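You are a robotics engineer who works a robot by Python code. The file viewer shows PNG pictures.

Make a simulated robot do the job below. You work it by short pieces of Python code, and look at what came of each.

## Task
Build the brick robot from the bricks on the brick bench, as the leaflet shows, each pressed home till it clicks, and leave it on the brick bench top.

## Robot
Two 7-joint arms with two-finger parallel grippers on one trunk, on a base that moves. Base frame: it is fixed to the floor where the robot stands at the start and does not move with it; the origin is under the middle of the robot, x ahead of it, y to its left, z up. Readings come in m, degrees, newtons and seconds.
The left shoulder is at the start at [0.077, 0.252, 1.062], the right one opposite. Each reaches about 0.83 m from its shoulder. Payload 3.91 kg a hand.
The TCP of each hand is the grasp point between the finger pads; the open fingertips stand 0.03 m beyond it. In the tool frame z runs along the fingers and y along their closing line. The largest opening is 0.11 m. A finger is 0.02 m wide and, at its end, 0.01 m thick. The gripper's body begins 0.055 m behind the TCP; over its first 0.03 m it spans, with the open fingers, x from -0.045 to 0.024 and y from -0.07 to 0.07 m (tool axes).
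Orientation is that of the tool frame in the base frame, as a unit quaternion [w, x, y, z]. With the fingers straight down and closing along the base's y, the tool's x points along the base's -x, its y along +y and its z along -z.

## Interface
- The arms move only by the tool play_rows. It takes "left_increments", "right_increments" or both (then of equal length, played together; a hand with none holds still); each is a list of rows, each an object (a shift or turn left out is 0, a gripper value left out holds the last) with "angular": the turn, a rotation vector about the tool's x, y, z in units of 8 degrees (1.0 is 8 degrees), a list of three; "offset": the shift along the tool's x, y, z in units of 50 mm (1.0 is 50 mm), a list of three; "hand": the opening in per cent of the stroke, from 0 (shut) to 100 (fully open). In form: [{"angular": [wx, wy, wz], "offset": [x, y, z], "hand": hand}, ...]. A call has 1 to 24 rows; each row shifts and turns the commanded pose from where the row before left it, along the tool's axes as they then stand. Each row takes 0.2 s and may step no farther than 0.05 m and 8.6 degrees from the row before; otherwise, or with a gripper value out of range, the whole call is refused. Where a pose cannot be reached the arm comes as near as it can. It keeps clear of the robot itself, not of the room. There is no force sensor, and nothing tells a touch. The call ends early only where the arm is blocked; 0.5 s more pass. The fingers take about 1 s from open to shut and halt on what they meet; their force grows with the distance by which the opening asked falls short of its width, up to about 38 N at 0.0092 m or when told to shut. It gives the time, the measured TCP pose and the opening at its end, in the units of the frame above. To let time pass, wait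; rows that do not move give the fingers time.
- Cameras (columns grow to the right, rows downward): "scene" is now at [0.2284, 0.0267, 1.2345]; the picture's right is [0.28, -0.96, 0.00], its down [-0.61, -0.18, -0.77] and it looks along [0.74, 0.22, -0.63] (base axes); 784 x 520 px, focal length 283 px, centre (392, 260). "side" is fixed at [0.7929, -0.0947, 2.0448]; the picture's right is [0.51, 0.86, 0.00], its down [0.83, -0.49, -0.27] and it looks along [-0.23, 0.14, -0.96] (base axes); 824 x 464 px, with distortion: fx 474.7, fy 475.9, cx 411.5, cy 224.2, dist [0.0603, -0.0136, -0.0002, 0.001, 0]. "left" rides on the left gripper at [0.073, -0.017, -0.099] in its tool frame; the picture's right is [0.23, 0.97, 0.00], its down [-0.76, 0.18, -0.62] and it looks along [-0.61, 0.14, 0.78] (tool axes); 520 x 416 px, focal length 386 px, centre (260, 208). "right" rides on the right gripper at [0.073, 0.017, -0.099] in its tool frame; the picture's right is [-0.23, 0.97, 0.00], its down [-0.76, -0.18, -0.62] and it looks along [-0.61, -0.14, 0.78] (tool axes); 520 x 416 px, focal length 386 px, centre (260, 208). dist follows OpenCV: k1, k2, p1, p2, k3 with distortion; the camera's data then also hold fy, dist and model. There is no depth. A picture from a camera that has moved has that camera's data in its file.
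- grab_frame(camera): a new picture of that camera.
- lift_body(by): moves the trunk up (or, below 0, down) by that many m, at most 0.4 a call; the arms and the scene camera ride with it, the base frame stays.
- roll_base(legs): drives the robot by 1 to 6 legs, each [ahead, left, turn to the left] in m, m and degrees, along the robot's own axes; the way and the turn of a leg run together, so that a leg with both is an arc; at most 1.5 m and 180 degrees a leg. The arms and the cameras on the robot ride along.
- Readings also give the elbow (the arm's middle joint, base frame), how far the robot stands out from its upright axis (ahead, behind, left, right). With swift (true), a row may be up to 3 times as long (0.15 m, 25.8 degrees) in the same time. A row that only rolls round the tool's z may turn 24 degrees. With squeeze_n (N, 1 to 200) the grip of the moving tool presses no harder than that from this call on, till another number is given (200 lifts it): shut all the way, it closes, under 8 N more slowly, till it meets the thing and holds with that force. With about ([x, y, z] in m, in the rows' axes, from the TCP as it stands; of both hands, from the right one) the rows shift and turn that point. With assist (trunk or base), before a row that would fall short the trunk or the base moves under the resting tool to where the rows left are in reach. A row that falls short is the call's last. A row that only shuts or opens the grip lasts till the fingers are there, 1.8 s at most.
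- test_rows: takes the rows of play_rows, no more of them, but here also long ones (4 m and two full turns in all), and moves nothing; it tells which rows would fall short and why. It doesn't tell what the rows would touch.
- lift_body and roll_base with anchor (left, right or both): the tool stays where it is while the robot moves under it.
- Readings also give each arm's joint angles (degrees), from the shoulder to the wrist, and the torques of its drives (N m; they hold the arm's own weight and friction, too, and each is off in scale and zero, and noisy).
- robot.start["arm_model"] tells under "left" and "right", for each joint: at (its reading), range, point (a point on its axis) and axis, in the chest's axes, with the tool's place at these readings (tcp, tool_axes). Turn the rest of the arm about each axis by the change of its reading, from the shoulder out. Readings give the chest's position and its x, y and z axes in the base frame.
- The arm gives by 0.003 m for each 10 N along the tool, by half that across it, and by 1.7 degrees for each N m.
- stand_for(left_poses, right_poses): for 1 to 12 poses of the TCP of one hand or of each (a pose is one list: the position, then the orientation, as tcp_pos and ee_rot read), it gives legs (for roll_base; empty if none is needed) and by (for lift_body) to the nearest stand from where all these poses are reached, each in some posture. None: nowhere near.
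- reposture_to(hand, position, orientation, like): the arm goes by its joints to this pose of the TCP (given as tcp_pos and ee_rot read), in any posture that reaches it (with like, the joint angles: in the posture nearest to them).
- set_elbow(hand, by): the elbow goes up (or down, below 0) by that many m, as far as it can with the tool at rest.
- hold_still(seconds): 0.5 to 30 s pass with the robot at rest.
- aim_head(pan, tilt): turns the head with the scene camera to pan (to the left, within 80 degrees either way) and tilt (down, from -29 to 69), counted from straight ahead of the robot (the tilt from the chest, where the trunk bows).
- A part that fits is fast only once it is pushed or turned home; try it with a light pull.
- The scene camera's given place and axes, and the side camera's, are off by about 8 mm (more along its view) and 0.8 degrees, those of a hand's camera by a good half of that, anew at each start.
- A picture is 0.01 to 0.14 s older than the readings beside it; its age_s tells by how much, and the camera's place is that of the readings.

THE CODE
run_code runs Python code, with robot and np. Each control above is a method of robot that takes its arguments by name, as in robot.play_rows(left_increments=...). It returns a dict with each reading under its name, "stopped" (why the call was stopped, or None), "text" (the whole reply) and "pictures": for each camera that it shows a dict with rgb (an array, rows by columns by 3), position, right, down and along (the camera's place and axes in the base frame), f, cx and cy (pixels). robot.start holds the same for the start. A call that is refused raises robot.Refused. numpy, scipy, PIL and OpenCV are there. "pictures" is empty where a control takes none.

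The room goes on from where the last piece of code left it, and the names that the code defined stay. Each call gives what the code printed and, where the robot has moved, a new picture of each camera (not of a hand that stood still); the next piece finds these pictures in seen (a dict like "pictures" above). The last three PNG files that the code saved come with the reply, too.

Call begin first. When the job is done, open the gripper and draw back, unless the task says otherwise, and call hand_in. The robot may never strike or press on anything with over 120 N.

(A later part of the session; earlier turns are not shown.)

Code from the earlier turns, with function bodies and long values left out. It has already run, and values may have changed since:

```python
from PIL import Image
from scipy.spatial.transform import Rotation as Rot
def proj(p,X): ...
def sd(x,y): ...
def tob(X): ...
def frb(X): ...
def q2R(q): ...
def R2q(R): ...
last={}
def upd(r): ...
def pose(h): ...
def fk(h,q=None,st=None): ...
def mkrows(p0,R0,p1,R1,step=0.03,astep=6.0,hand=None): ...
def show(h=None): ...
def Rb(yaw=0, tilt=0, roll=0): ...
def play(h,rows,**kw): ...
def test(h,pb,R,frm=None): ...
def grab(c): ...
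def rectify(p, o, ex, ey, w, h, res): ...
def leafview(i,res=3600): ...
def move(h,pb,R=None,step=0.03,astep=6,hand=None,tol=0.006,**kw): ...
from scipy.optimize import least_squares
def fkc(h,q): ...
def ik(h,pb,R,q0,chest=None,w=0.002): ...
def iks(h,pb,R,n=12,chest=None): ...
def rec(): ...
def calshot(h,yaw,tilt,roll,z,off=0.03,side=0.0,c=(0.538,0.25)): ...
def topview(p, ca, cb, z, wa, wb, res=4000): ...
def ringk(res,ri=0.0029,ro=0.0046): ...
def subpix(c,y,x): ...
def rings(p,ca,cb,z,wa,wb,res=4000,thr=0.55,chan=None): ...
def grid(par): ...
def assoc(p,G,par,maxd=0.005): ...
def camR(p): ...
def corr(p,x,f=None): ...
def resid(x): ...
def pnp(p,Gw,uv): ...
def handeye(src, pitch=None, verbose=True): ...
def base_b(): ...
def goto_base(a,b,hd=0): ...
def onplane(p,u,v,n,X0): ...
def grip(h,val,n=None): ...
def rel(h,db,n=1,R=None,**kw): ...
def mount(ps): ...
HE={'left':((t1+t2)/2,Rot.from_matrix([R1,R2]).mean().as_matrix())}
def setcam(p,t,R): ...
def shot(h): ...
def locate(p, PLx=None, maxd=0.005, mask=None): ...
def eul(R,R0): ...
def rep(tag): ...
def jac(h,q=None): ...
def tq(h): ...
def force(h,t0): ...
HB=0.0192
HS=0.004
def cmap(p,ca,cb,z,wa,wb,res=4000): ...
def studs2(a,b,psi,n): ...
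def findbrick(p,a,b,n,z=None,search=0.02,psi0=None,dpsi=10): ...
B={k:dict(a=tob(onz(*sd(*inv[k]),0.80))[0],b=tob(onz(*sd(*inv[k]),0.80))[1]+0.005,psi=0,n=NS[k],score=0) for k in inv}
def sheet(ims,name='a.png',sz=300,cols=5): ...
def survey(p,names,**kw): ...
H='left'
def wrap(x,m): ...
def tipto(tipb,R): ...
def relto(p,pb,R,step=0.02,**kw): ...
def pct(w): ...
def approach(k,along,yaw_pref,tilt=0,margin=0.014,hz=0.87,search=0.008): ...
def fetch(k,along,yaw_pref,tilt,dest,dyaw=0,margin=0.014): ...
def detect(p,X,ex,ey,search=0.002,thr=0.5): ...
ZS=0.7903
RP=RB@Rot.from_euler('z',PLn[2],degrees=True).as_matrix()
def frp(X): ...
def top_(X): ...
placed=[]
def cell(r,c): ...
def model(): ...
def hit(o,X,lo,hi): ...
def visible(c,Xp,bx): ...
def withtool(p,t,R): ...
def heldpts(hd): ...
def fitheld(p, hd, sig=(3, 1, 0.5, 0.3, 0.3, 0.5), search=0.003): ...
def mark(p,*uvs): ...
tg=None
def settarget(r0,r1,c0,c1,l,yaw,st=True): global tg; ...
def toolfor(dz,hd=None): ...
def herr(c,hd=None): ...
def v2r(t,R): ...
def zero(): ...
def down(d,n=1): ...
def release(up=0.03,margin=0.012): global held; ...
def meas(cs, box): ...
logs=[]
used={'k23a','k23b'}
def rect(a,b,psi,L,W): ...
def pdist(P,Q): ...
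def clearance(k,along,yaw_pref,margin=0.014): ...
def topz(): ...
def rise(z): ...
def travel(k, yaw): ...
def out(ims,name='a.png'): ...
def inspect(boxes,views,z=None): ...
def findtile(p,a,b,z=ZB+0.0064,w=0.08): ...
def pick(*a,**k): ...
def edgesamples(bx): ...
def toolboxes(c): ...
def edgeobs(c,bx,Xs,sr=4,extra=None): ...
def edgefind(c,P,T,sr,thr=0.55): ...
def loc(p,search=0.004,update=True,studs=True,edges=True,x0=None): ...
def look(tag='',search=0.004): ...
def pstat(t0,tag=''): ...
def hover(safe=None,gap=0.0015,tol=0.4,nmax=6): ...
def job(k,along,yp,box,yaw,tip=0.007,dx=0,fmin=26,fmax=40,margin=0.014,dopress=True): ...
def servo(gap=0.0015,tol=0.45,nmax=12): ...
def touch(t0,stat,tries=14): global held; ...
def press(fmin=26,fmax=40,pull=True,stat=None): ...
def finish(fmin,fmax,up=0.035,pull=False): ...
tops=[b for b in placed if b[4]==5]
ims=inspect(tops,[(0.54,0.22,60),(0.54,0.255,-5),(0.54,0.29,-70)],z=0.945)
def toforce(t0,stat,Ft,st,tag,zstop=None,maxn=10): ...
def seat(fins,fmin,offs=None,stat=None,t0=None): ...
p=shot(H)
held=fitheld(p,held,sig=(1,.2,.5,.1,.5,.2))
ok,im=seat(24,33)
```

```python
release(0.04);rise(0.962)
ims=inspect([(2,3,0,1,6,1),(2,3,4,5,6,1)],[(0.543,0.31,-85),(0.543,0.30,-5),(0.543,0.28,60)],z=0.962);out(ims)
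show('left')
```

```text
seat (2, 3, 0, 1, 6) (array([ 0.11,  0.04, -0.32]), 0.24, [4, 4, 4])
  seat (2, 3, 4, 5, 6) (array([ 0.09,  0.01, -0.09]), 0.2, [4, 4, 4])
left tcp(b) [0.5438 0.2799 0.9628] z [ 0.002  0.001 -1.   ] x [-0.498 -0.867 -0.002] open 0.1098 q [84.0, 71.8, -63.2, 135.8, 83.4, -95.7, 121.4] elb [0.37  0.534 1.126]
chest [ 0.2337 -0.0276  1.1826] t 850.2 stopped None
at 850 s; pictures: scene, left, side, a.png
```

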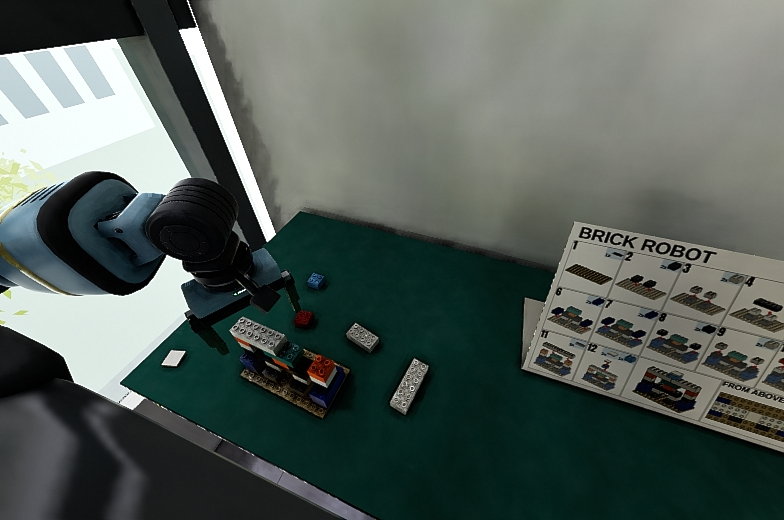

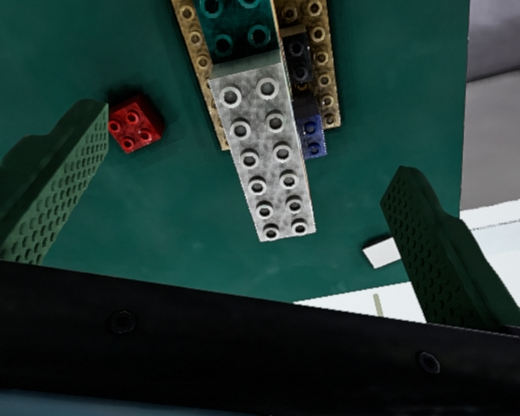

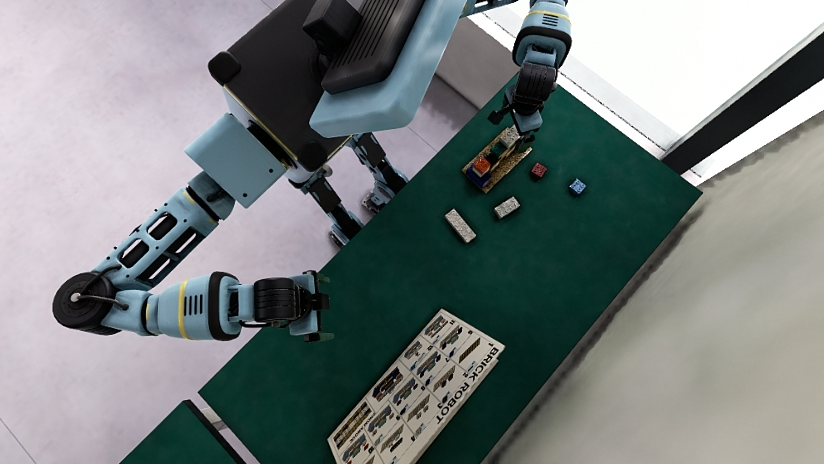

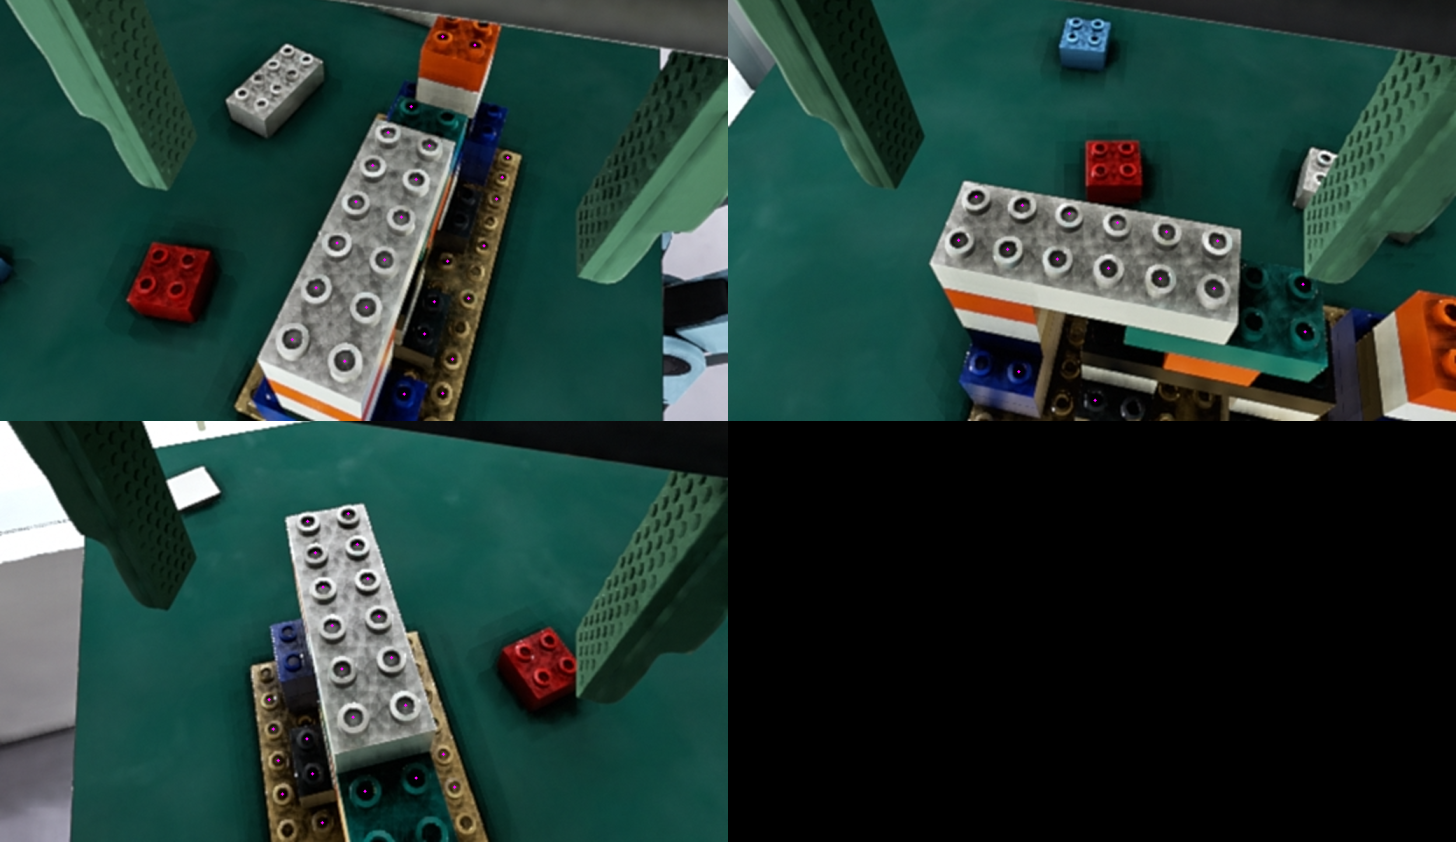

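```python
goto_base(0.145,-0.07)
k='g26b';y,j,d=clearance(k,'short',-10);print(y,j,d)
travel(k,y);safe=topz()+0.03+0.005+0.022
im1=pick(k,'short',-10,0.005,0,0.014,safe);used.add(k);held['t']=held['t']-[0.0002,0,0]
settarget(2,3,6,11,6,90);X0=tg['X'].copy();tg['X']=X0+[0,-0.003,0]
t,R=v2r(*toolfor(HS+0.026));pb=tob(t)
move(H,[pb[0],pb[1],max(safe,pb[2])],R,astep=7)
c,e,ea=look('top',0.005)
t,R=toolfor(HS+0.024);relto(c,tob(t),R);c,e,ea=look('top2',0.004)
out([im1,mark(c,c['uv'],c['euv'])]);show('left')
```

```text
base (array([ 0.1459, -0.0655]), 0.5) None
-10 g24 68.3
g26b seen d(mm) 0.1 0.4 dpsi 0.1 score 0.71 0.59
 grasp err [ 0.7  0.3 -0.7] opening 0.0306
 held [ 0.    0.1  10.65] [0.   0.04 0.  ] None None
 held [ 0.49  0.18 10.72] [-0.01  0.03 -0.2 ] 12 0.36147448658181863
 held [ 0.45  0.19 10.72] [ 0.    0.04 -0.24] 12 0.2565483784848031
top      e [ 0.65 -0.51 46.95] ang [ 0.11 -0.36 -0.03] n 8+31 rms 0.15 0.32
top2     e [ 0.91  0.57 28.57] ang [-0.1   0.16  0.03] n 8+39 rms 0.12 0.31
left tcp(b) [0.5395 0.2077 0.9453] z [-0.003 -0.002 -1.   ] x [-0.06  -0.998  0.002] open 0.0306 q [86.5, 60.4, -67.1, 125.4, 79.7, -97.0, 147.8] elb [0.365 0.462 1.105]
chest [ 0.1795 -0.0698  1.1824] t 864.1 stopped None
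at 864 s; pictures: scene, right, left, side, a.png
```

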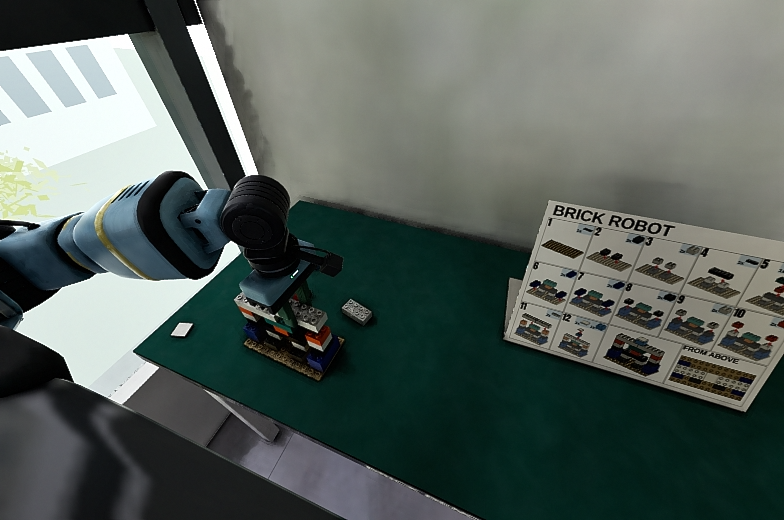

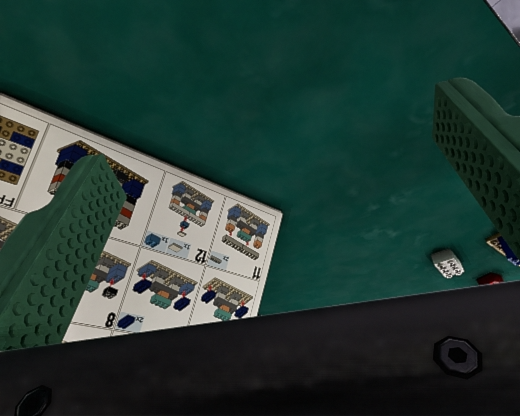

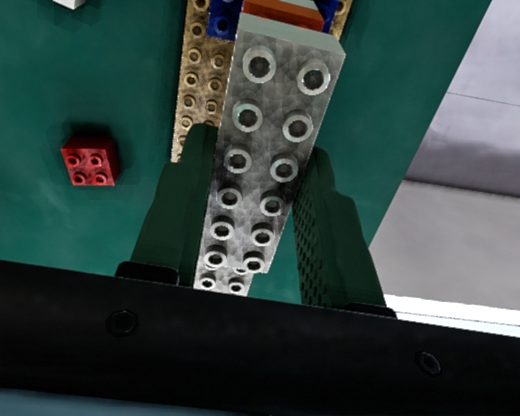

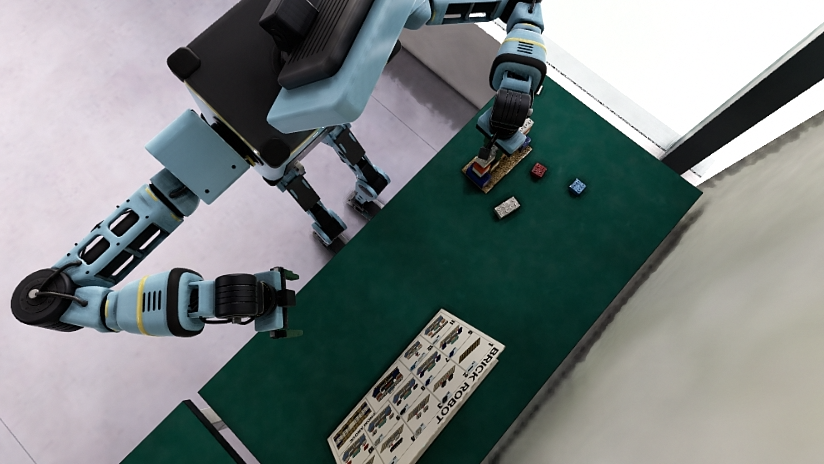

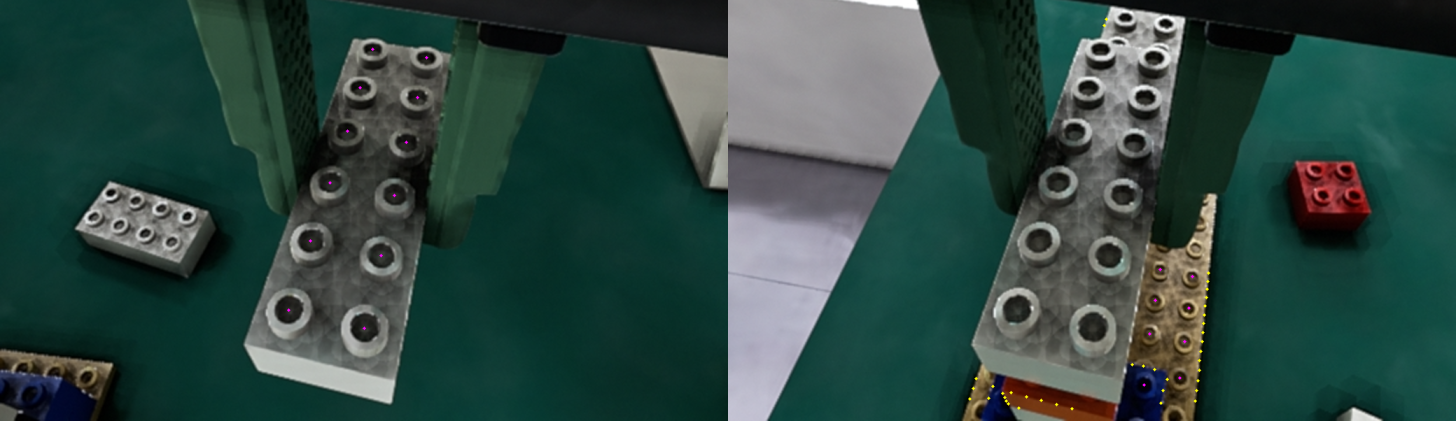

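```python
rv=Rot.from_matrix(held['R']).as_rotvec();rv[2]=np.radians(-0.04);held['R']=Rot.from_rotvec(rv).as_matrix()
c,e,ea=look('now');t,R=toolfor(HS+0.003);relto(c,tob(t),R,step=0.005)
c,e,ea=look('low')
tg['X']=X0+[0,-0.0006,0]
c,e,ea=servo(tol=0.4)
tg['X']=X0.copy();c,e,ea=look('true')
out([mark(c,c['uv'],c['euv'])])
```

```text
now      e [ 0.9   0.56 28.58] ang [-0.1   0.16 -0.17] n 8+39 rms 0.12 0.30
low      e [ 0.93 -0.58  5.64] ang [-0.2   0.11 -0.16] n 6+40 rms 0.12 0.28
start    e [ 0.91 -2.98  5.63] ang [-0.2   0.11 -0.17] n 6+40 rms 0.13 0.29
servo    e [ 0.26 -1.31  5.46] ang [-0.09  0.17  0.36] n 6+47 rms 0.10 0.26
servo    e [-0.33 -0.34  5.97] ang [-0.07  0.14  0.37] n 5+43 rms 0.11 0.16
servo    e [-0.33 -0.46  6.54] ang [ 0.08 -0.31 -0.08] n 6+41 rms 0.10 0.21
servo    e [ 0.44 -0.17  6.1 ] ang [ 0.07 -0.28 -0.07] n 5+40 rms 0.13 0.21
servo    e [ 0.46 -0.28  4.85] ang [ 0.37  0.36 -0.12] n 5+40 rms 0.16 0.22
servo    e [-0.12 -0.22  5.79] ang [-0.11  0.19 -0.01] n 4+40 rms 0.15 0.19
true     e [-0.11 -0.82  5.81] ang [-0.11  0.19 -0.01] n 4+40 rms 0.15 0.20
at 869 s; pictures: scene, left, side, a.png
```

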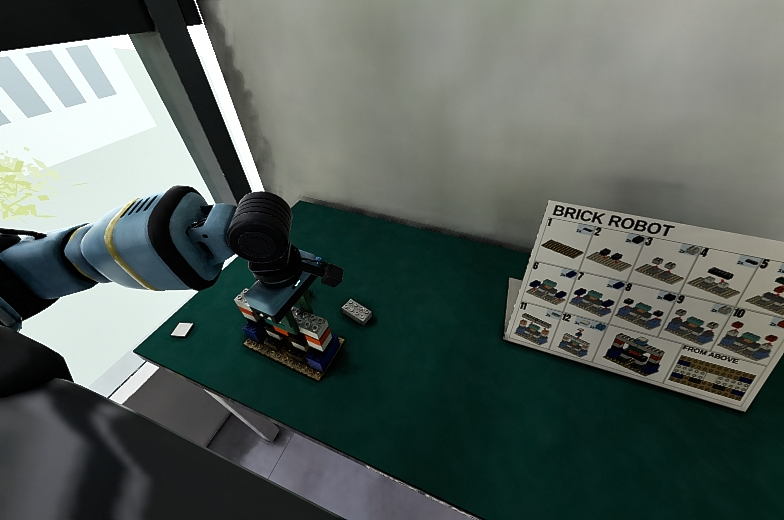

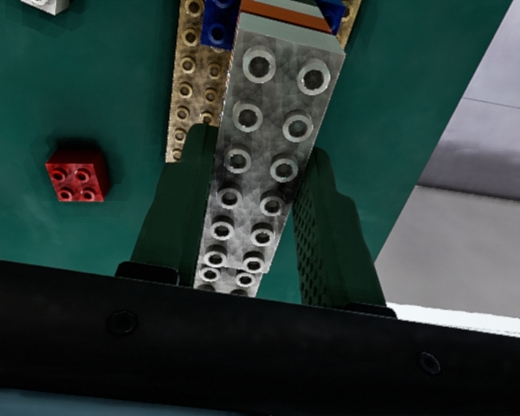

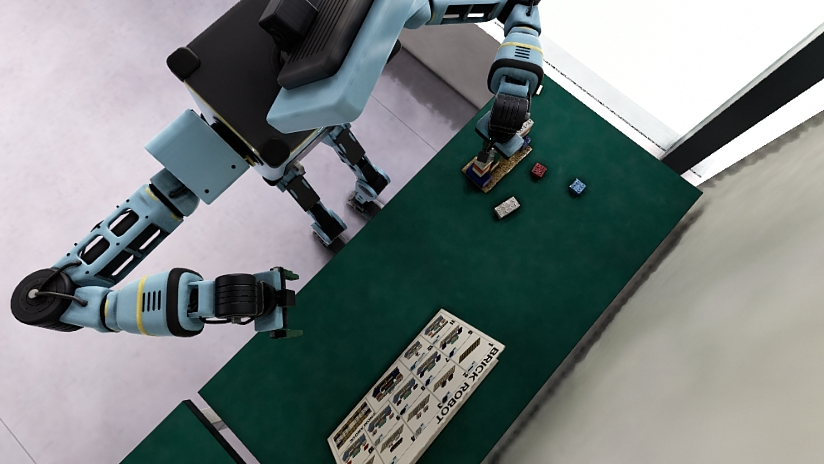

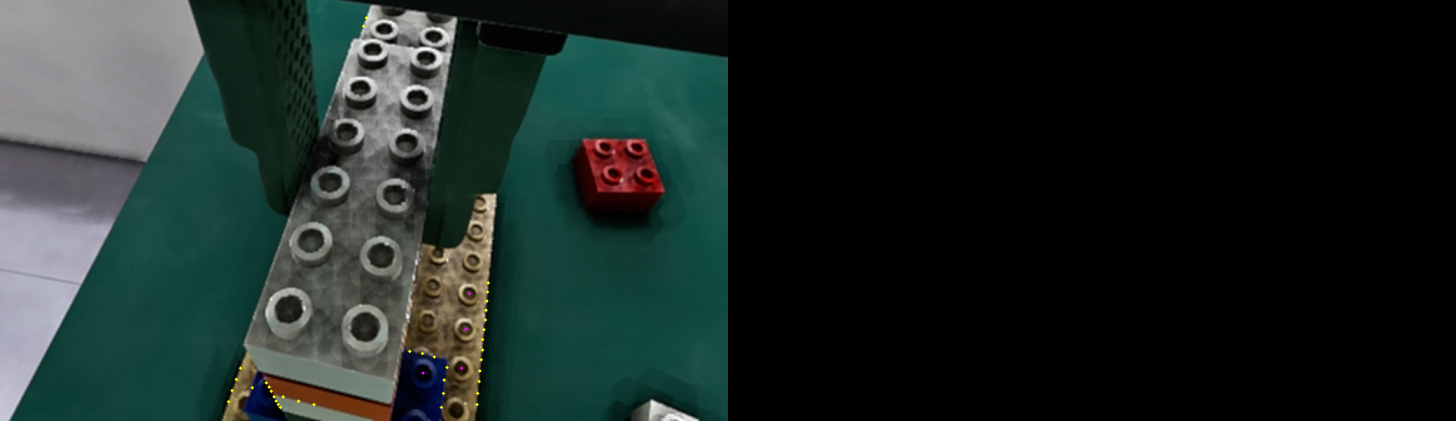

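```python
ok,im=seat(24,33,offs=[(0.55,0.2),(0.1,0.2),(0.55,0.7),(0.55,-0.3),(1.0,0.2),(-0.3,0.2)]);out([im]);print(ok)
```

```text
pre    e [ 0.1  -0.85  5.54] [-0.1   0.2  -0.01] slip [-0.16  0.11  0.06] F [-0.1  0.2  0.1] n 5+43 rms 0.20 0.17
light  e [ 0.23 -0.63  4.04] [-0.22  0.13 -0.17] slip [-0.17  0.1   0.06] F [ 1.   0.  -3.7] n 6+42 rms 0.15 0.19
slide  e [ 0.06 -0.58  3.81] [-0.24  0.03 -0.13] slip [-0.15  0.09  0.08] F [-2.9  1.8 -2.7] n 6+42 rms 0.15 0.17
try    e [ 0.14 -0.6   3.52] [-0.25 -0.08 -0.19] slip [-0.15  0.08  0.08] F [-0.4  2.  -9.9] n 6+42 rms 0.10 0.17
try    e [ 0.03 -0.62  3.44] [-0.21 -0.25 -0.18] slip [-0.16  0.1   0.07] F [ -1.4   1.3 -13.7] n 6+42 rms 0.12 0.18
try    e [ 0.01 -0.63  3.24] [-0.24 -0.35 -0.08] slip [-0.17  0.11  0.06] F [ -0.1   0.4 -20.5] n 6+42 rms 0.08 0.21
try    e [ 0.03 -0.6   0.95] [-0.26 -0.32 -0.13] slip [-0.18  0.11  0.04] F [ -0.8   0.5 -16.9] n 5+46 rms 0.11 0.27
home   e [ 0.02 -0.62  0.61] [-0.23 -0.32 -0.13] slip [-0.18  0.11  0.03] F [  0.3  -0.3 -22.3] n 6+48 rms 0.13 0.25
home   e [-0.06 -0.59  0.52] [-0.22 -0.34 -0.18] slip [-0.17  0.1   0.04] F [  0.9  -1.1 -30. ] n 6+45 rms 0.15 0.23
home   e [-0.04 -0.61  0.38] [-0.16 -0.3  -0.23] slip [-0.18  0.12  0.03] F [  1.6  -1.  -31.9] n 6+44 rms 0.11 0.22
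unload e [-0.   -0.62  0.47] [-0.17 -0.22 -0.19] slip [-0.16  0.09  0.03] F [-2.5  1.2 -6.5] n 5+44 rms 0.10 0.26
True
at 874 s; pictures: scene, left, side, a.png
```

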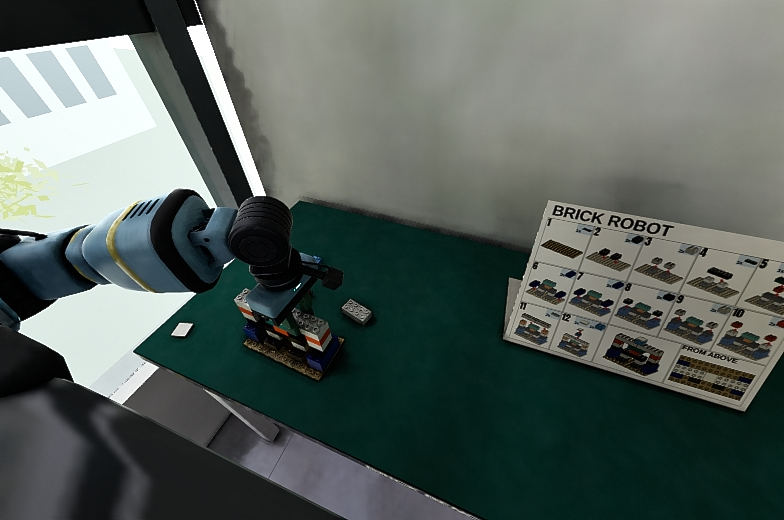

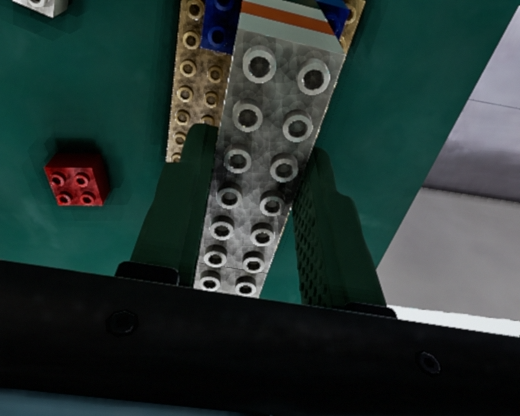

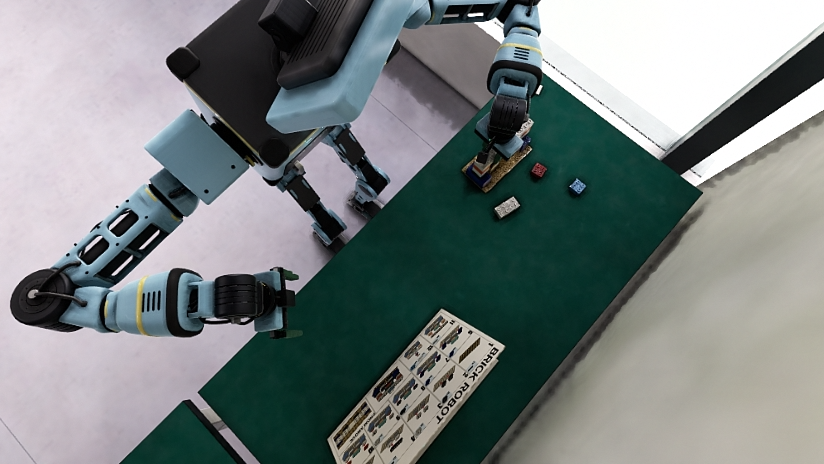

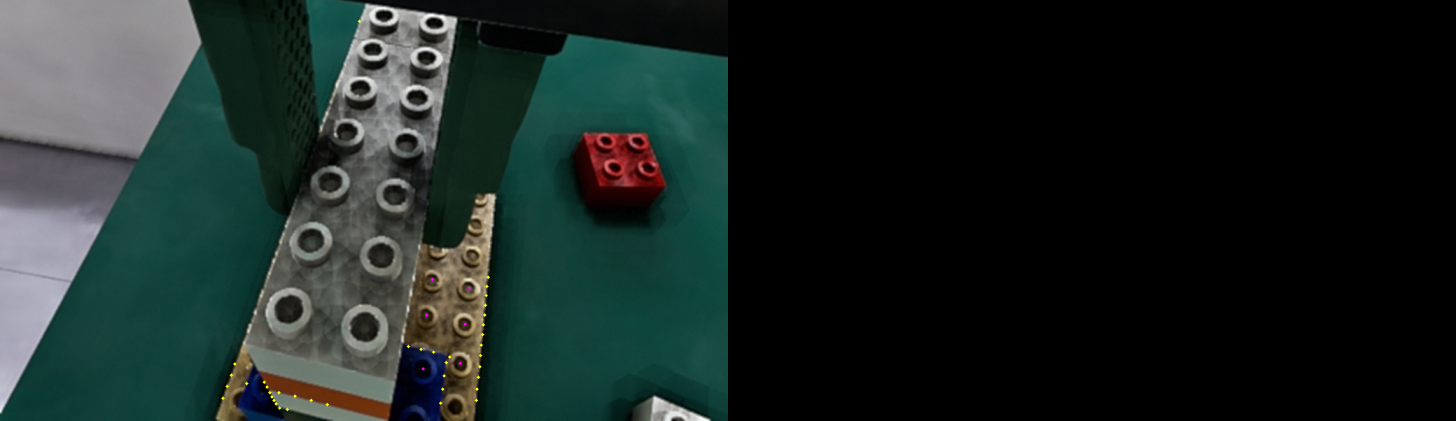

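```python
down(-0.002);release(0.04);rise(0.962)
ims=inspect([(2,3,0,1,6,1),(2,3,4,5,6,1),(2,3,6,7,6,1),(2,3,10,11,6,1)],[(0.54,0.205,80),(0.54,0.23,-5),(0.543,0.26,-70)],z=0.962);out(ims,'b.png')
out(job('lb','long',0,(2,3,5,6,7),-90,tip=0.006,fmin=24,fmax=34));show('left')
```

```text
seat (2, 3, 0, 1, 6) (array([-0.41, -0.56,  0.82]), 0.06, [0, 3, 0])
  seat (2, 3, 4, 5, 6) (array([ 0.01, -0.07, -0.15]), 0.12, [4, 4, 4])
  seat (2, 3, 6, 7, 6) (array([-0.05,  0.06, -0.09]), 0.16, [4, 4, 4])
  seat (2, 3, 10, 11, 6) (array([-0.05, -0.01,  0.06]), 0.1, [4, 3, 4])
== lb yaw 0 clearance red 83.2
lb seen d(mm) -0.1 -0.9 dpsi -0.0 score 0.74 0.71
 grasp err [-0.4  0.4 -0. ] opening 0.0304
 held [ 0.    0.1  12.61] [0.   0.08 0.  ] None None
 held [-0.38  0.25 12.6 ] [0.   0.05 0.01] 4 0.4156285380241764
 held [-0.36  0.27 12.57] [0.   0.05 0.03] 4 0.5434277519117724
high     e [ 1.92  1.74 17.8 ] ang [-0.34  0.05  0.13] n 13+123 rms 0.20 0.26
start    e [-0.84 -1.3   7.25] ang [ 0.4  -0.21  0.12] n 14+144 rms 0.36 0.42
servo    e [ 0.03 -0.86  5.38] ang [-0.04  0.04  0.04] n 13+143 rms 0.38 0.20
servo    e [ 0.08 -0.89  5.28] ang [ 0.05  0.01 -0.  ] n 13+144 rms 0.37 0.19
servo    e [-0.3   0.18  5.31] ang [0.06 0.02 0.03] n 13+147 rms 0.34 0.24
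pre    e [-0.35  0.04  5.15] [0.02 0.02 0.  ] slip [-0.24  0.1  -0.51] F [-0.2 -0.3  0.1] n 13+146 rms 0.37 0.26
touch  e [-0.23  0.08  3.24] [ 0.04 -0.    0.02] slip [-0.24  0.11 -0.49] F [-0.4 -0.2 -0.2] n 16+144 rms 0.34 0.24
touch  e [ 0.23 -0.23  2.91] [ 0.04 -0.07 -0.01] slip [-0.25  0.11 -0.46] F [-0.4  0.1 -1.8] n 16+141 rms 0.28 0.22
touch  e [ 0.2  -0.21  2.47] [-0.04 -0.12 -0.05] slip [-0.24  0.11 -0.47] F [-0.8  2.  -4.7] n 16+142 rms 0.29 0.23
4.3    e [ 0.2  -0.28  1.96] [-0.05 -0.21 -0.11] slip [-0.24  0.11 -0.48] F [ 0.1  1.  -8.9] n 16+139 rms 0.33 0.23
6.8    e [ 0.3  -0.32 -0.66] [ 0.05 -0.01 -0.06] slip [-0.25  0.1  -0.49] F [ 2.5  0.4 -9.8] n 16+140 rms 0.36 0.17
9.3    e [ 0.29 -0.39 -0.79] [ 0.01 -0.07 -0.06] slip [-0.25  0.1  -0.49] F [  3.7  -0.7 -14.5] n 17+139 rms 0.39 0.20
11.8   e [ 0.31 -0.38 -0.81] [-0.   -0.08 -0.06] slip [-0.25  0.1  -0.47] F [  4.9  -1.2 -21.2] n 17+139 rms 0.39 0.20
13.5   e [ 0.31 -0.37 -0.8 ] [ 0.01 -0.08 -0.04] slip [-0.24  0.1  -0.48] F [  1.4  -2.  -23.6] n 16+140 rms 0.39 0.21
15.2   e [ 0.3  -0.36 -0.77] [ 0.02 -0.09 -0.04] slip [-0.25  0.1  -0.49] F [  0.9   0.7 -25.6] n 17+140 rms 0.39 0.21
unload e [ 0.3  -0.36 -0.79] [-0.01 -0.07 -0.05] slip [-0.24  0.1  -0.49] F [ 0.3  2.3 -5.1] n 17+139 rms 0.37 0.18
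CLICKED ('lb', True, np.float64(2.47), array([ 0.3 , -0.36, -0.79]))
 check (array([ 0.36, -0.  , -0.18]), 0.03, [4])
left tcp(b) [0.5408 0.2591 0.9693] z [ 0.  0. -1.] x [0.057 0.998 0.   ] open 0.0441 q [92.6, 69.2, -69.5, 124.3, 85.0, -95.2, -40.2] elb [0.335 0.486 1.137]
chest [ 0.1797 -0.0677  1.1814] t 905.3 stopped None
at 905 s; pictures: scene, left, side, b.png, a.png
```

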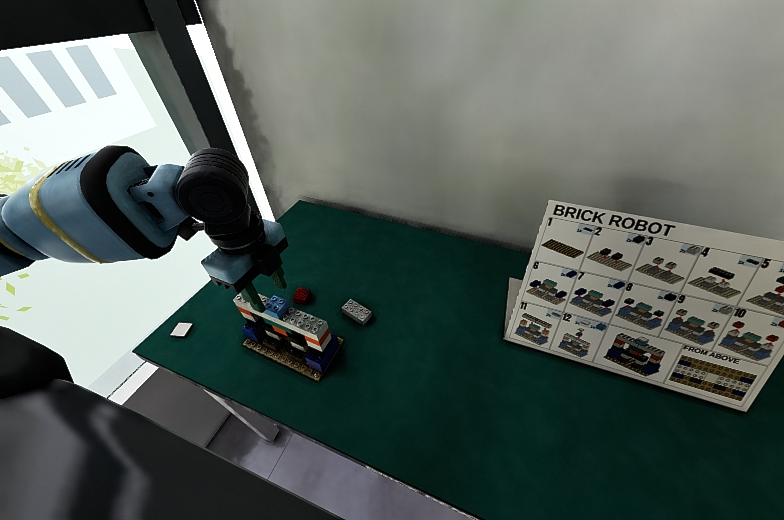

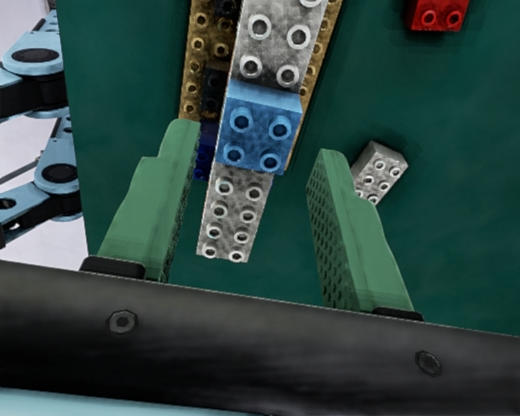

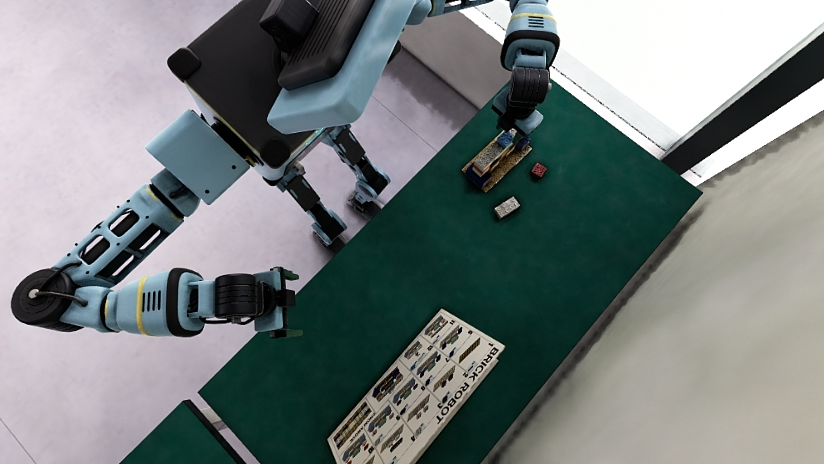

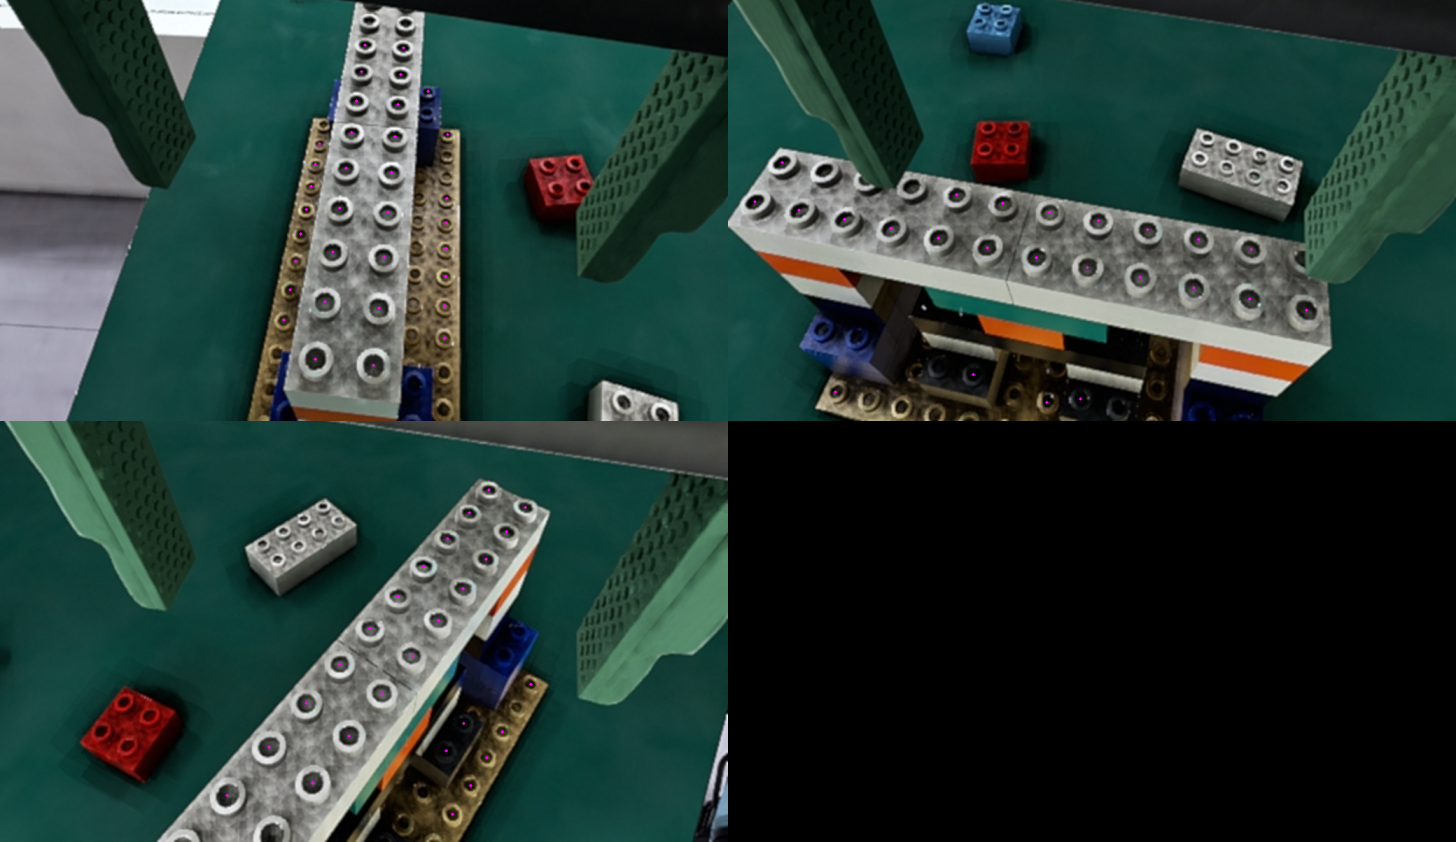

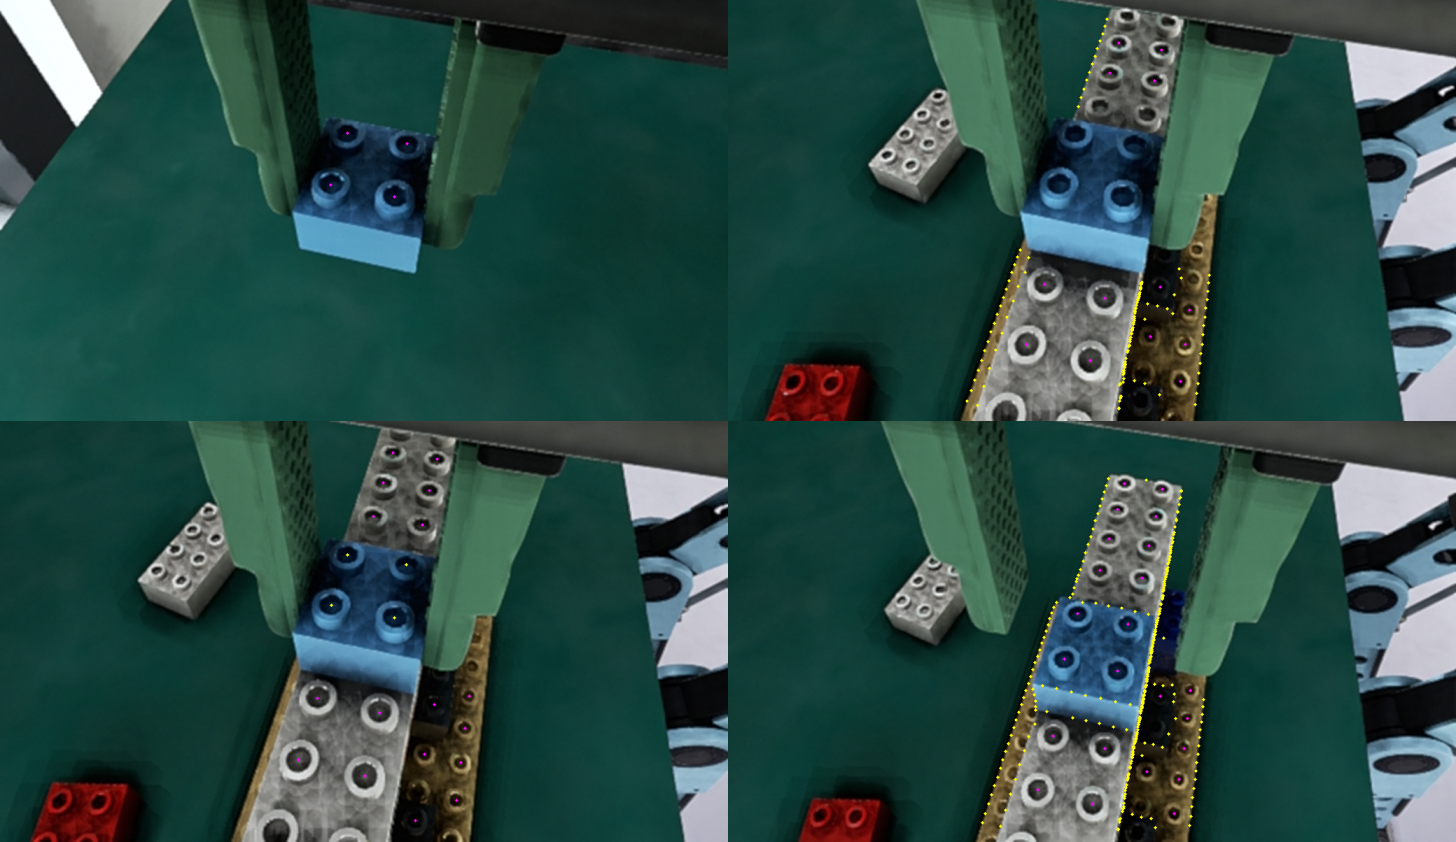

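```python
TT=0.0064
travel('tile',16.3);b=B['tile']
move(H,[b['a'],b['b'],0.86],Rb(16.3),hand=pct(0.06))
p=shot(H);f,im0=findtile(p,b['a'],b['b'],w=0.06);print(f)
yaw=16.3+wrap(f['psi']-16.3,90)*0.5;R=Rb(yaw)
relto(p,[f['a'],f['b'],0.815],R,step=0.012,hand=pct(0.046))
p=shot(H);f,im1=findtile(p,f['a'],f['b'],w=0.044);print(f,tob(p['tool'][0]))
relto(p,[f['a'],f['b'],0.8125],R)
t0=zero();zs=[]
for i in range(7):
    rel(H,[0,0,-0.001],R=R);p=shot(H);F=force(H,t0);zs.append(tob(p['tool'][0])[2]);print(tob(p['tool'][0])*1000,F.round(1))
    if F[2]<-4: break
pt=p
sheet([im0,im1,p['rgb'][::-1,::-1]],sz=480,cols=3)
```

```text
{'a': np.float32(0.47986034), 'b': np.float32(0.50846577), 'psi': np.float32(16.144333), 'size': array([31.4838, 31.5217])}
{'a': np.float32(0.4801581), 'b': np.float32(0.5082822), 'psi': np.float32(16.164474), 'size': array([31.5075, 31.3056])} [0.48   0.5077 0.8135]
[480.3314 508.0005 812.5934] [ 0.8  0.5 -1.9]
[479.8454 508.7364 812.3123] [ 0.4  0.1 -1.1]
[480.0146 508.6309 810.6816] [ 1.   0.4 -1.7]
[480.1117 508.6518 810.3499] [ 0.6  0.5 -3.2]
[480.13   508.6965 810.3238] [-0.5 -0.3 -1.4]
[480.1002 508.694  810.2795] [ 1.2  0.3 -6.9]
at 916 s; pictures: scene, left, side, a.png
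```

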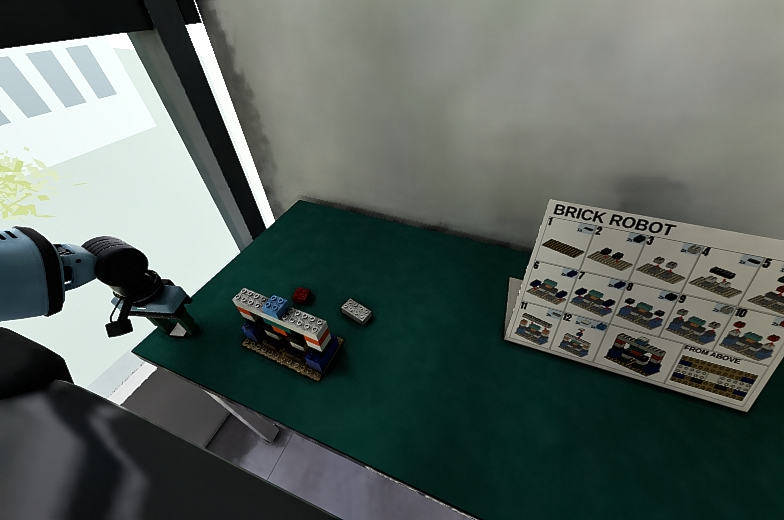

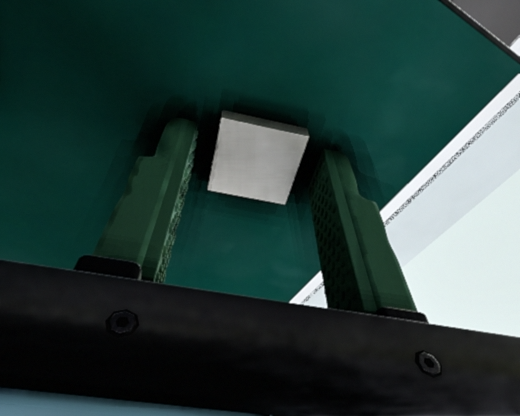

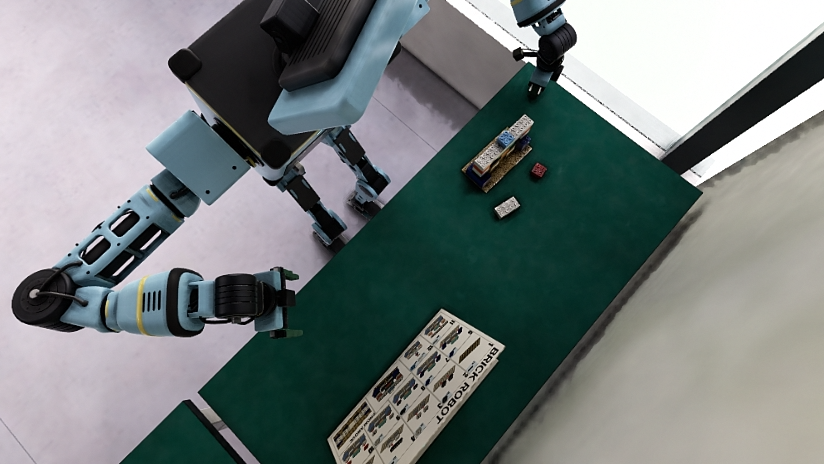

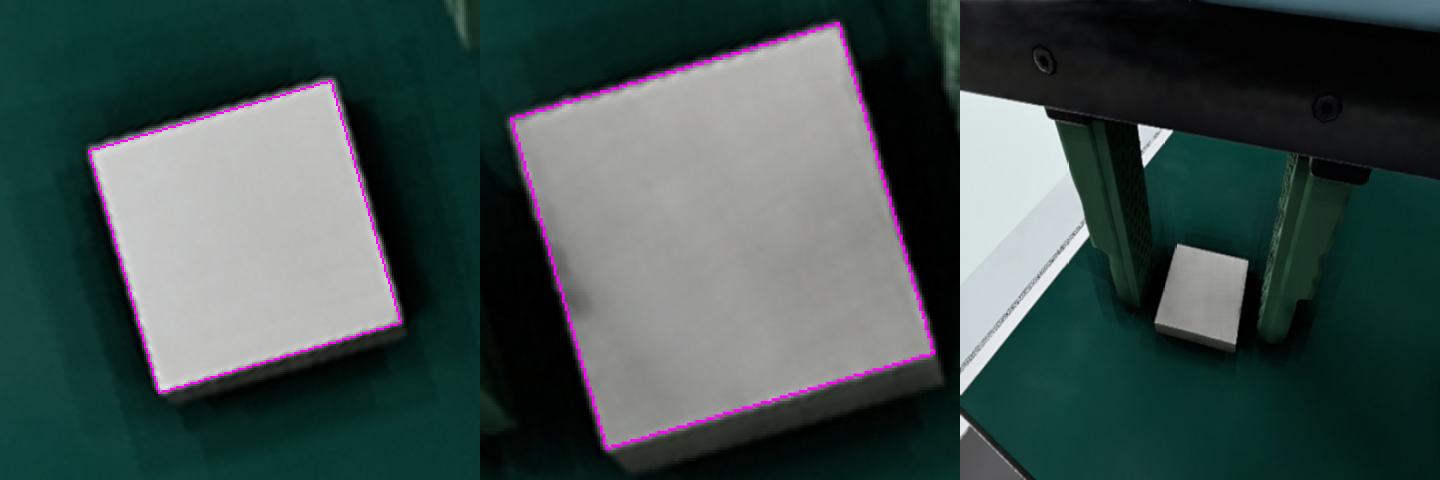

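```python
def fittile(p,hd,sig=(2,1,.3,.1,.1,1),sides=False):
    th,Rh=HE[p['h']];c=setcam(p,th,Rh);w=0.0159;ts=np.arange(-0.013,0.0131,0.002);P=[];T=[]
    for t in ts:
        P+=[[w,t,0],[-w,t,0],[w,t,TT]];T+=[[0,1,0]]*3
    for t in (ts if sides else [0.0125,0.0135,0.0145,-0.0135,-0.0145]):
        P+=[[t,w,0],[t,-w,0]];T+=[[1,0,0]]*2
    P=np.array(P);T=np.array(T,float);x=np.zeros(6)
    Rx=lambda x:Rot.from_rotvec(np.radians(x[3:])).as_matrix()@hd['R']
    for sr in (4,2.5,2):
        W=hd['t']+x[:3]/1000+P@Rx(x).T;EP,EU,EN=edgefind(c,W,T@Rx(x).T,sr);Q=(EP-hd['t']-x[:3]/1000)@Rx(x)
        f=lambda x:np.r_[((proj(c,hd['t']+x[:3]/1000+Q@Rx(x).T)-EU)*EN).sum(1)/0.6,x/np.array(sig)]
        o=least_squares(f,x,loss='cauchy',f_scale=1.5);x=o.x
    return dict(hd,t=hd['t']+x[:3]/1000,R=Rx(x),n=len(EP),uv=EU,rms=float(np.sqrt(np.mean(o.fun[:-6]**2))*.6),dx=x)
h0=dict(k='tile',nx=2,ny=2,h=TT,t=np.array([0,0,0.0235]),R=np.eye(3))
hA=fittile(pt,h0,sig=(2,2,.05,.1,.1,1),sides=True);print('touch',hA['t']*1000,hA['dx'][3:],hA['rms'],hA['n'])
hF=fittile(pt,hA,sig=(2,2,2,.1,.1,1),sides=True);print('free z',hF['t']*1000,hF['rms'])
rel(H,[0,0,0.0035],R=R,n=2);p=shot(H);zr=tob(p['tool'][0])[2];print(tob(p['tool'][0])*1000)
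hB=fittile(p,dict(hA,t=hA['t']+[0,0,zr-0.8102]),sig=(2,2,2,.1,.1,1),sides=True);print('raised free z',hB['t']*1000,hB['rms'])
Image.fromarray(mark(p,hB['uv'])).save('a.png')
```

```text
touch [ 0.5139 -0.0414 23.5185] [0.0074 0.0318 0.1307] 0.22185933936940389 70
free z [ 0.2862  0.0127 23.9397] 0.18058654463405402
[480.314  507.8816 810.0105]
raised free z [ 0.3285  0.0207 23.8564] 0.18879619082577437
at 917 s; pictures: scene, side, a.png
```

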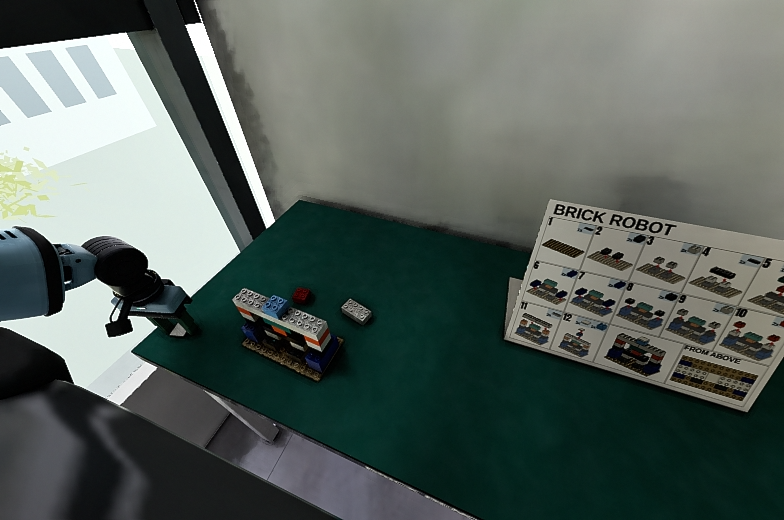

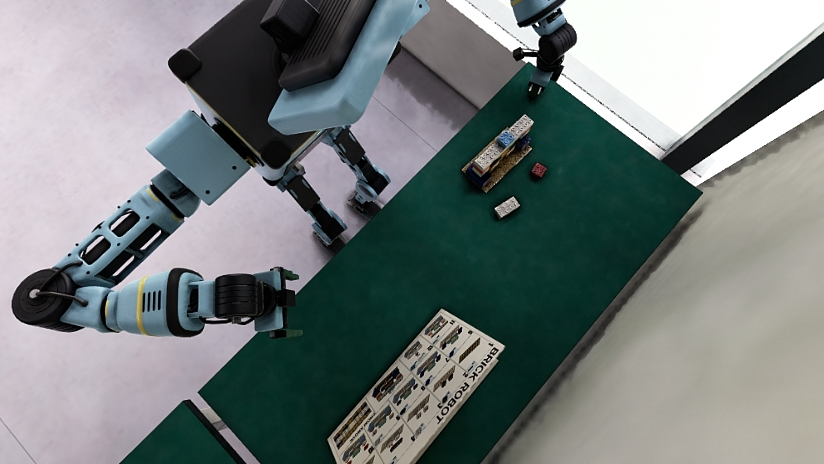

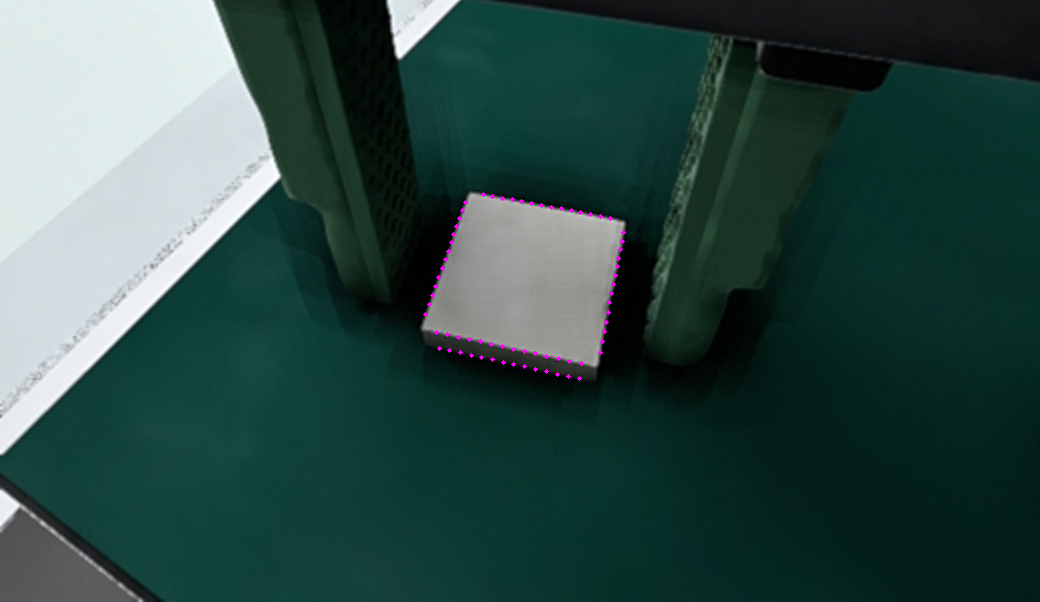

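```python
for i in range(6):
    dz=0.0252-hB['t'][2]
    if abs(dz)<0.00035: break
    rel(H,[0,0,dz*0.8],R=R);p=shot(H);hB=fittile(p,dict(hB,t=hB['t']+[0,0,dz*0.6]),sig=(2,2,2,.1,.1,1),sides=True);print(hB['t']*1000,hB['rms'])
zt=hB['t'][2]-0.00042
grip(H,0,200);print(last[H+'_opening']);p=shot(H)
h1=fittile(p,dict(h0,t=np.array([hB['t'][0]+0.0002,0.0001,zt])),sig=(2,.15,.05,.1,.3,.2));print(h1['t']*1000,h1['dx'],h1['rms'],h1['n'])
rel(H,[0,0,0.02],n=3,R=R);rise(0.975);p=shot(H)
held=fittile(p,h1,sig=(2,.15,.05,.1,.3,.2));print(held['t']*1000,held['dx'],held['rms'],held['n'],last[H+'_opening'])
im1=mark(p,held['uv']);used.add('tile')
settarget(2,3,5,6,8,-90,st=False);tg['X'][2]=ZS-HS+7*HB+TT
c=hover(safe=0.975)
out([im1,mark(c,c['uv'],c['euv'])]);show('left')
```

```text
[ 0.0062  0.2291 24.7221] 0.18945702452918733
[ 0.1901  0.0973 25.8394] 0.18480488778624496
[ 1.1361  0.0881 25.1688] 0.1844695592664543
0.0306
[ 0.9757  0.3688 24.746 ] [-0.3604  0.2688 -0.0028  0.0229 -0.2268 -0.331 ] 0.33434033400836266 52
[ 0.8947  0.3095 24.7492] [-0.081  -0.0592  0.0032  0.0066  0.6563 -0.2057] 0.3480101763096036 50 0.0306
high     e [ 0.07  2.17 16.78] ang [-0.02 -0.15  0.04] n 18+192 rms 0.26 0.28
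start    e [-1.13  0.46  7.33] ang [0.17 0.41 0.04] n 16+183 rms 0.33 0.25
servo    e [ 0.1  -0.07  5.43] ang [0.17 0.2  0.09] n 16+184 rms 0.29 0.25
left tcp(b) [0.5408 0.2567 0.9578] z [-0.004 -0.001 -1.   ] x [ 0.064  0.998 -0.001] open 0.0306 q [94.9, 69.1, -73.3, 124.2, 84.7, -93.3, -40.1] elb [0.334 0.485 1.133]
chest [ 0.1807 -0.0678  1.1793] t 927.4 stopped None
at 927 s; pictures: scene, left, side, a.png
```

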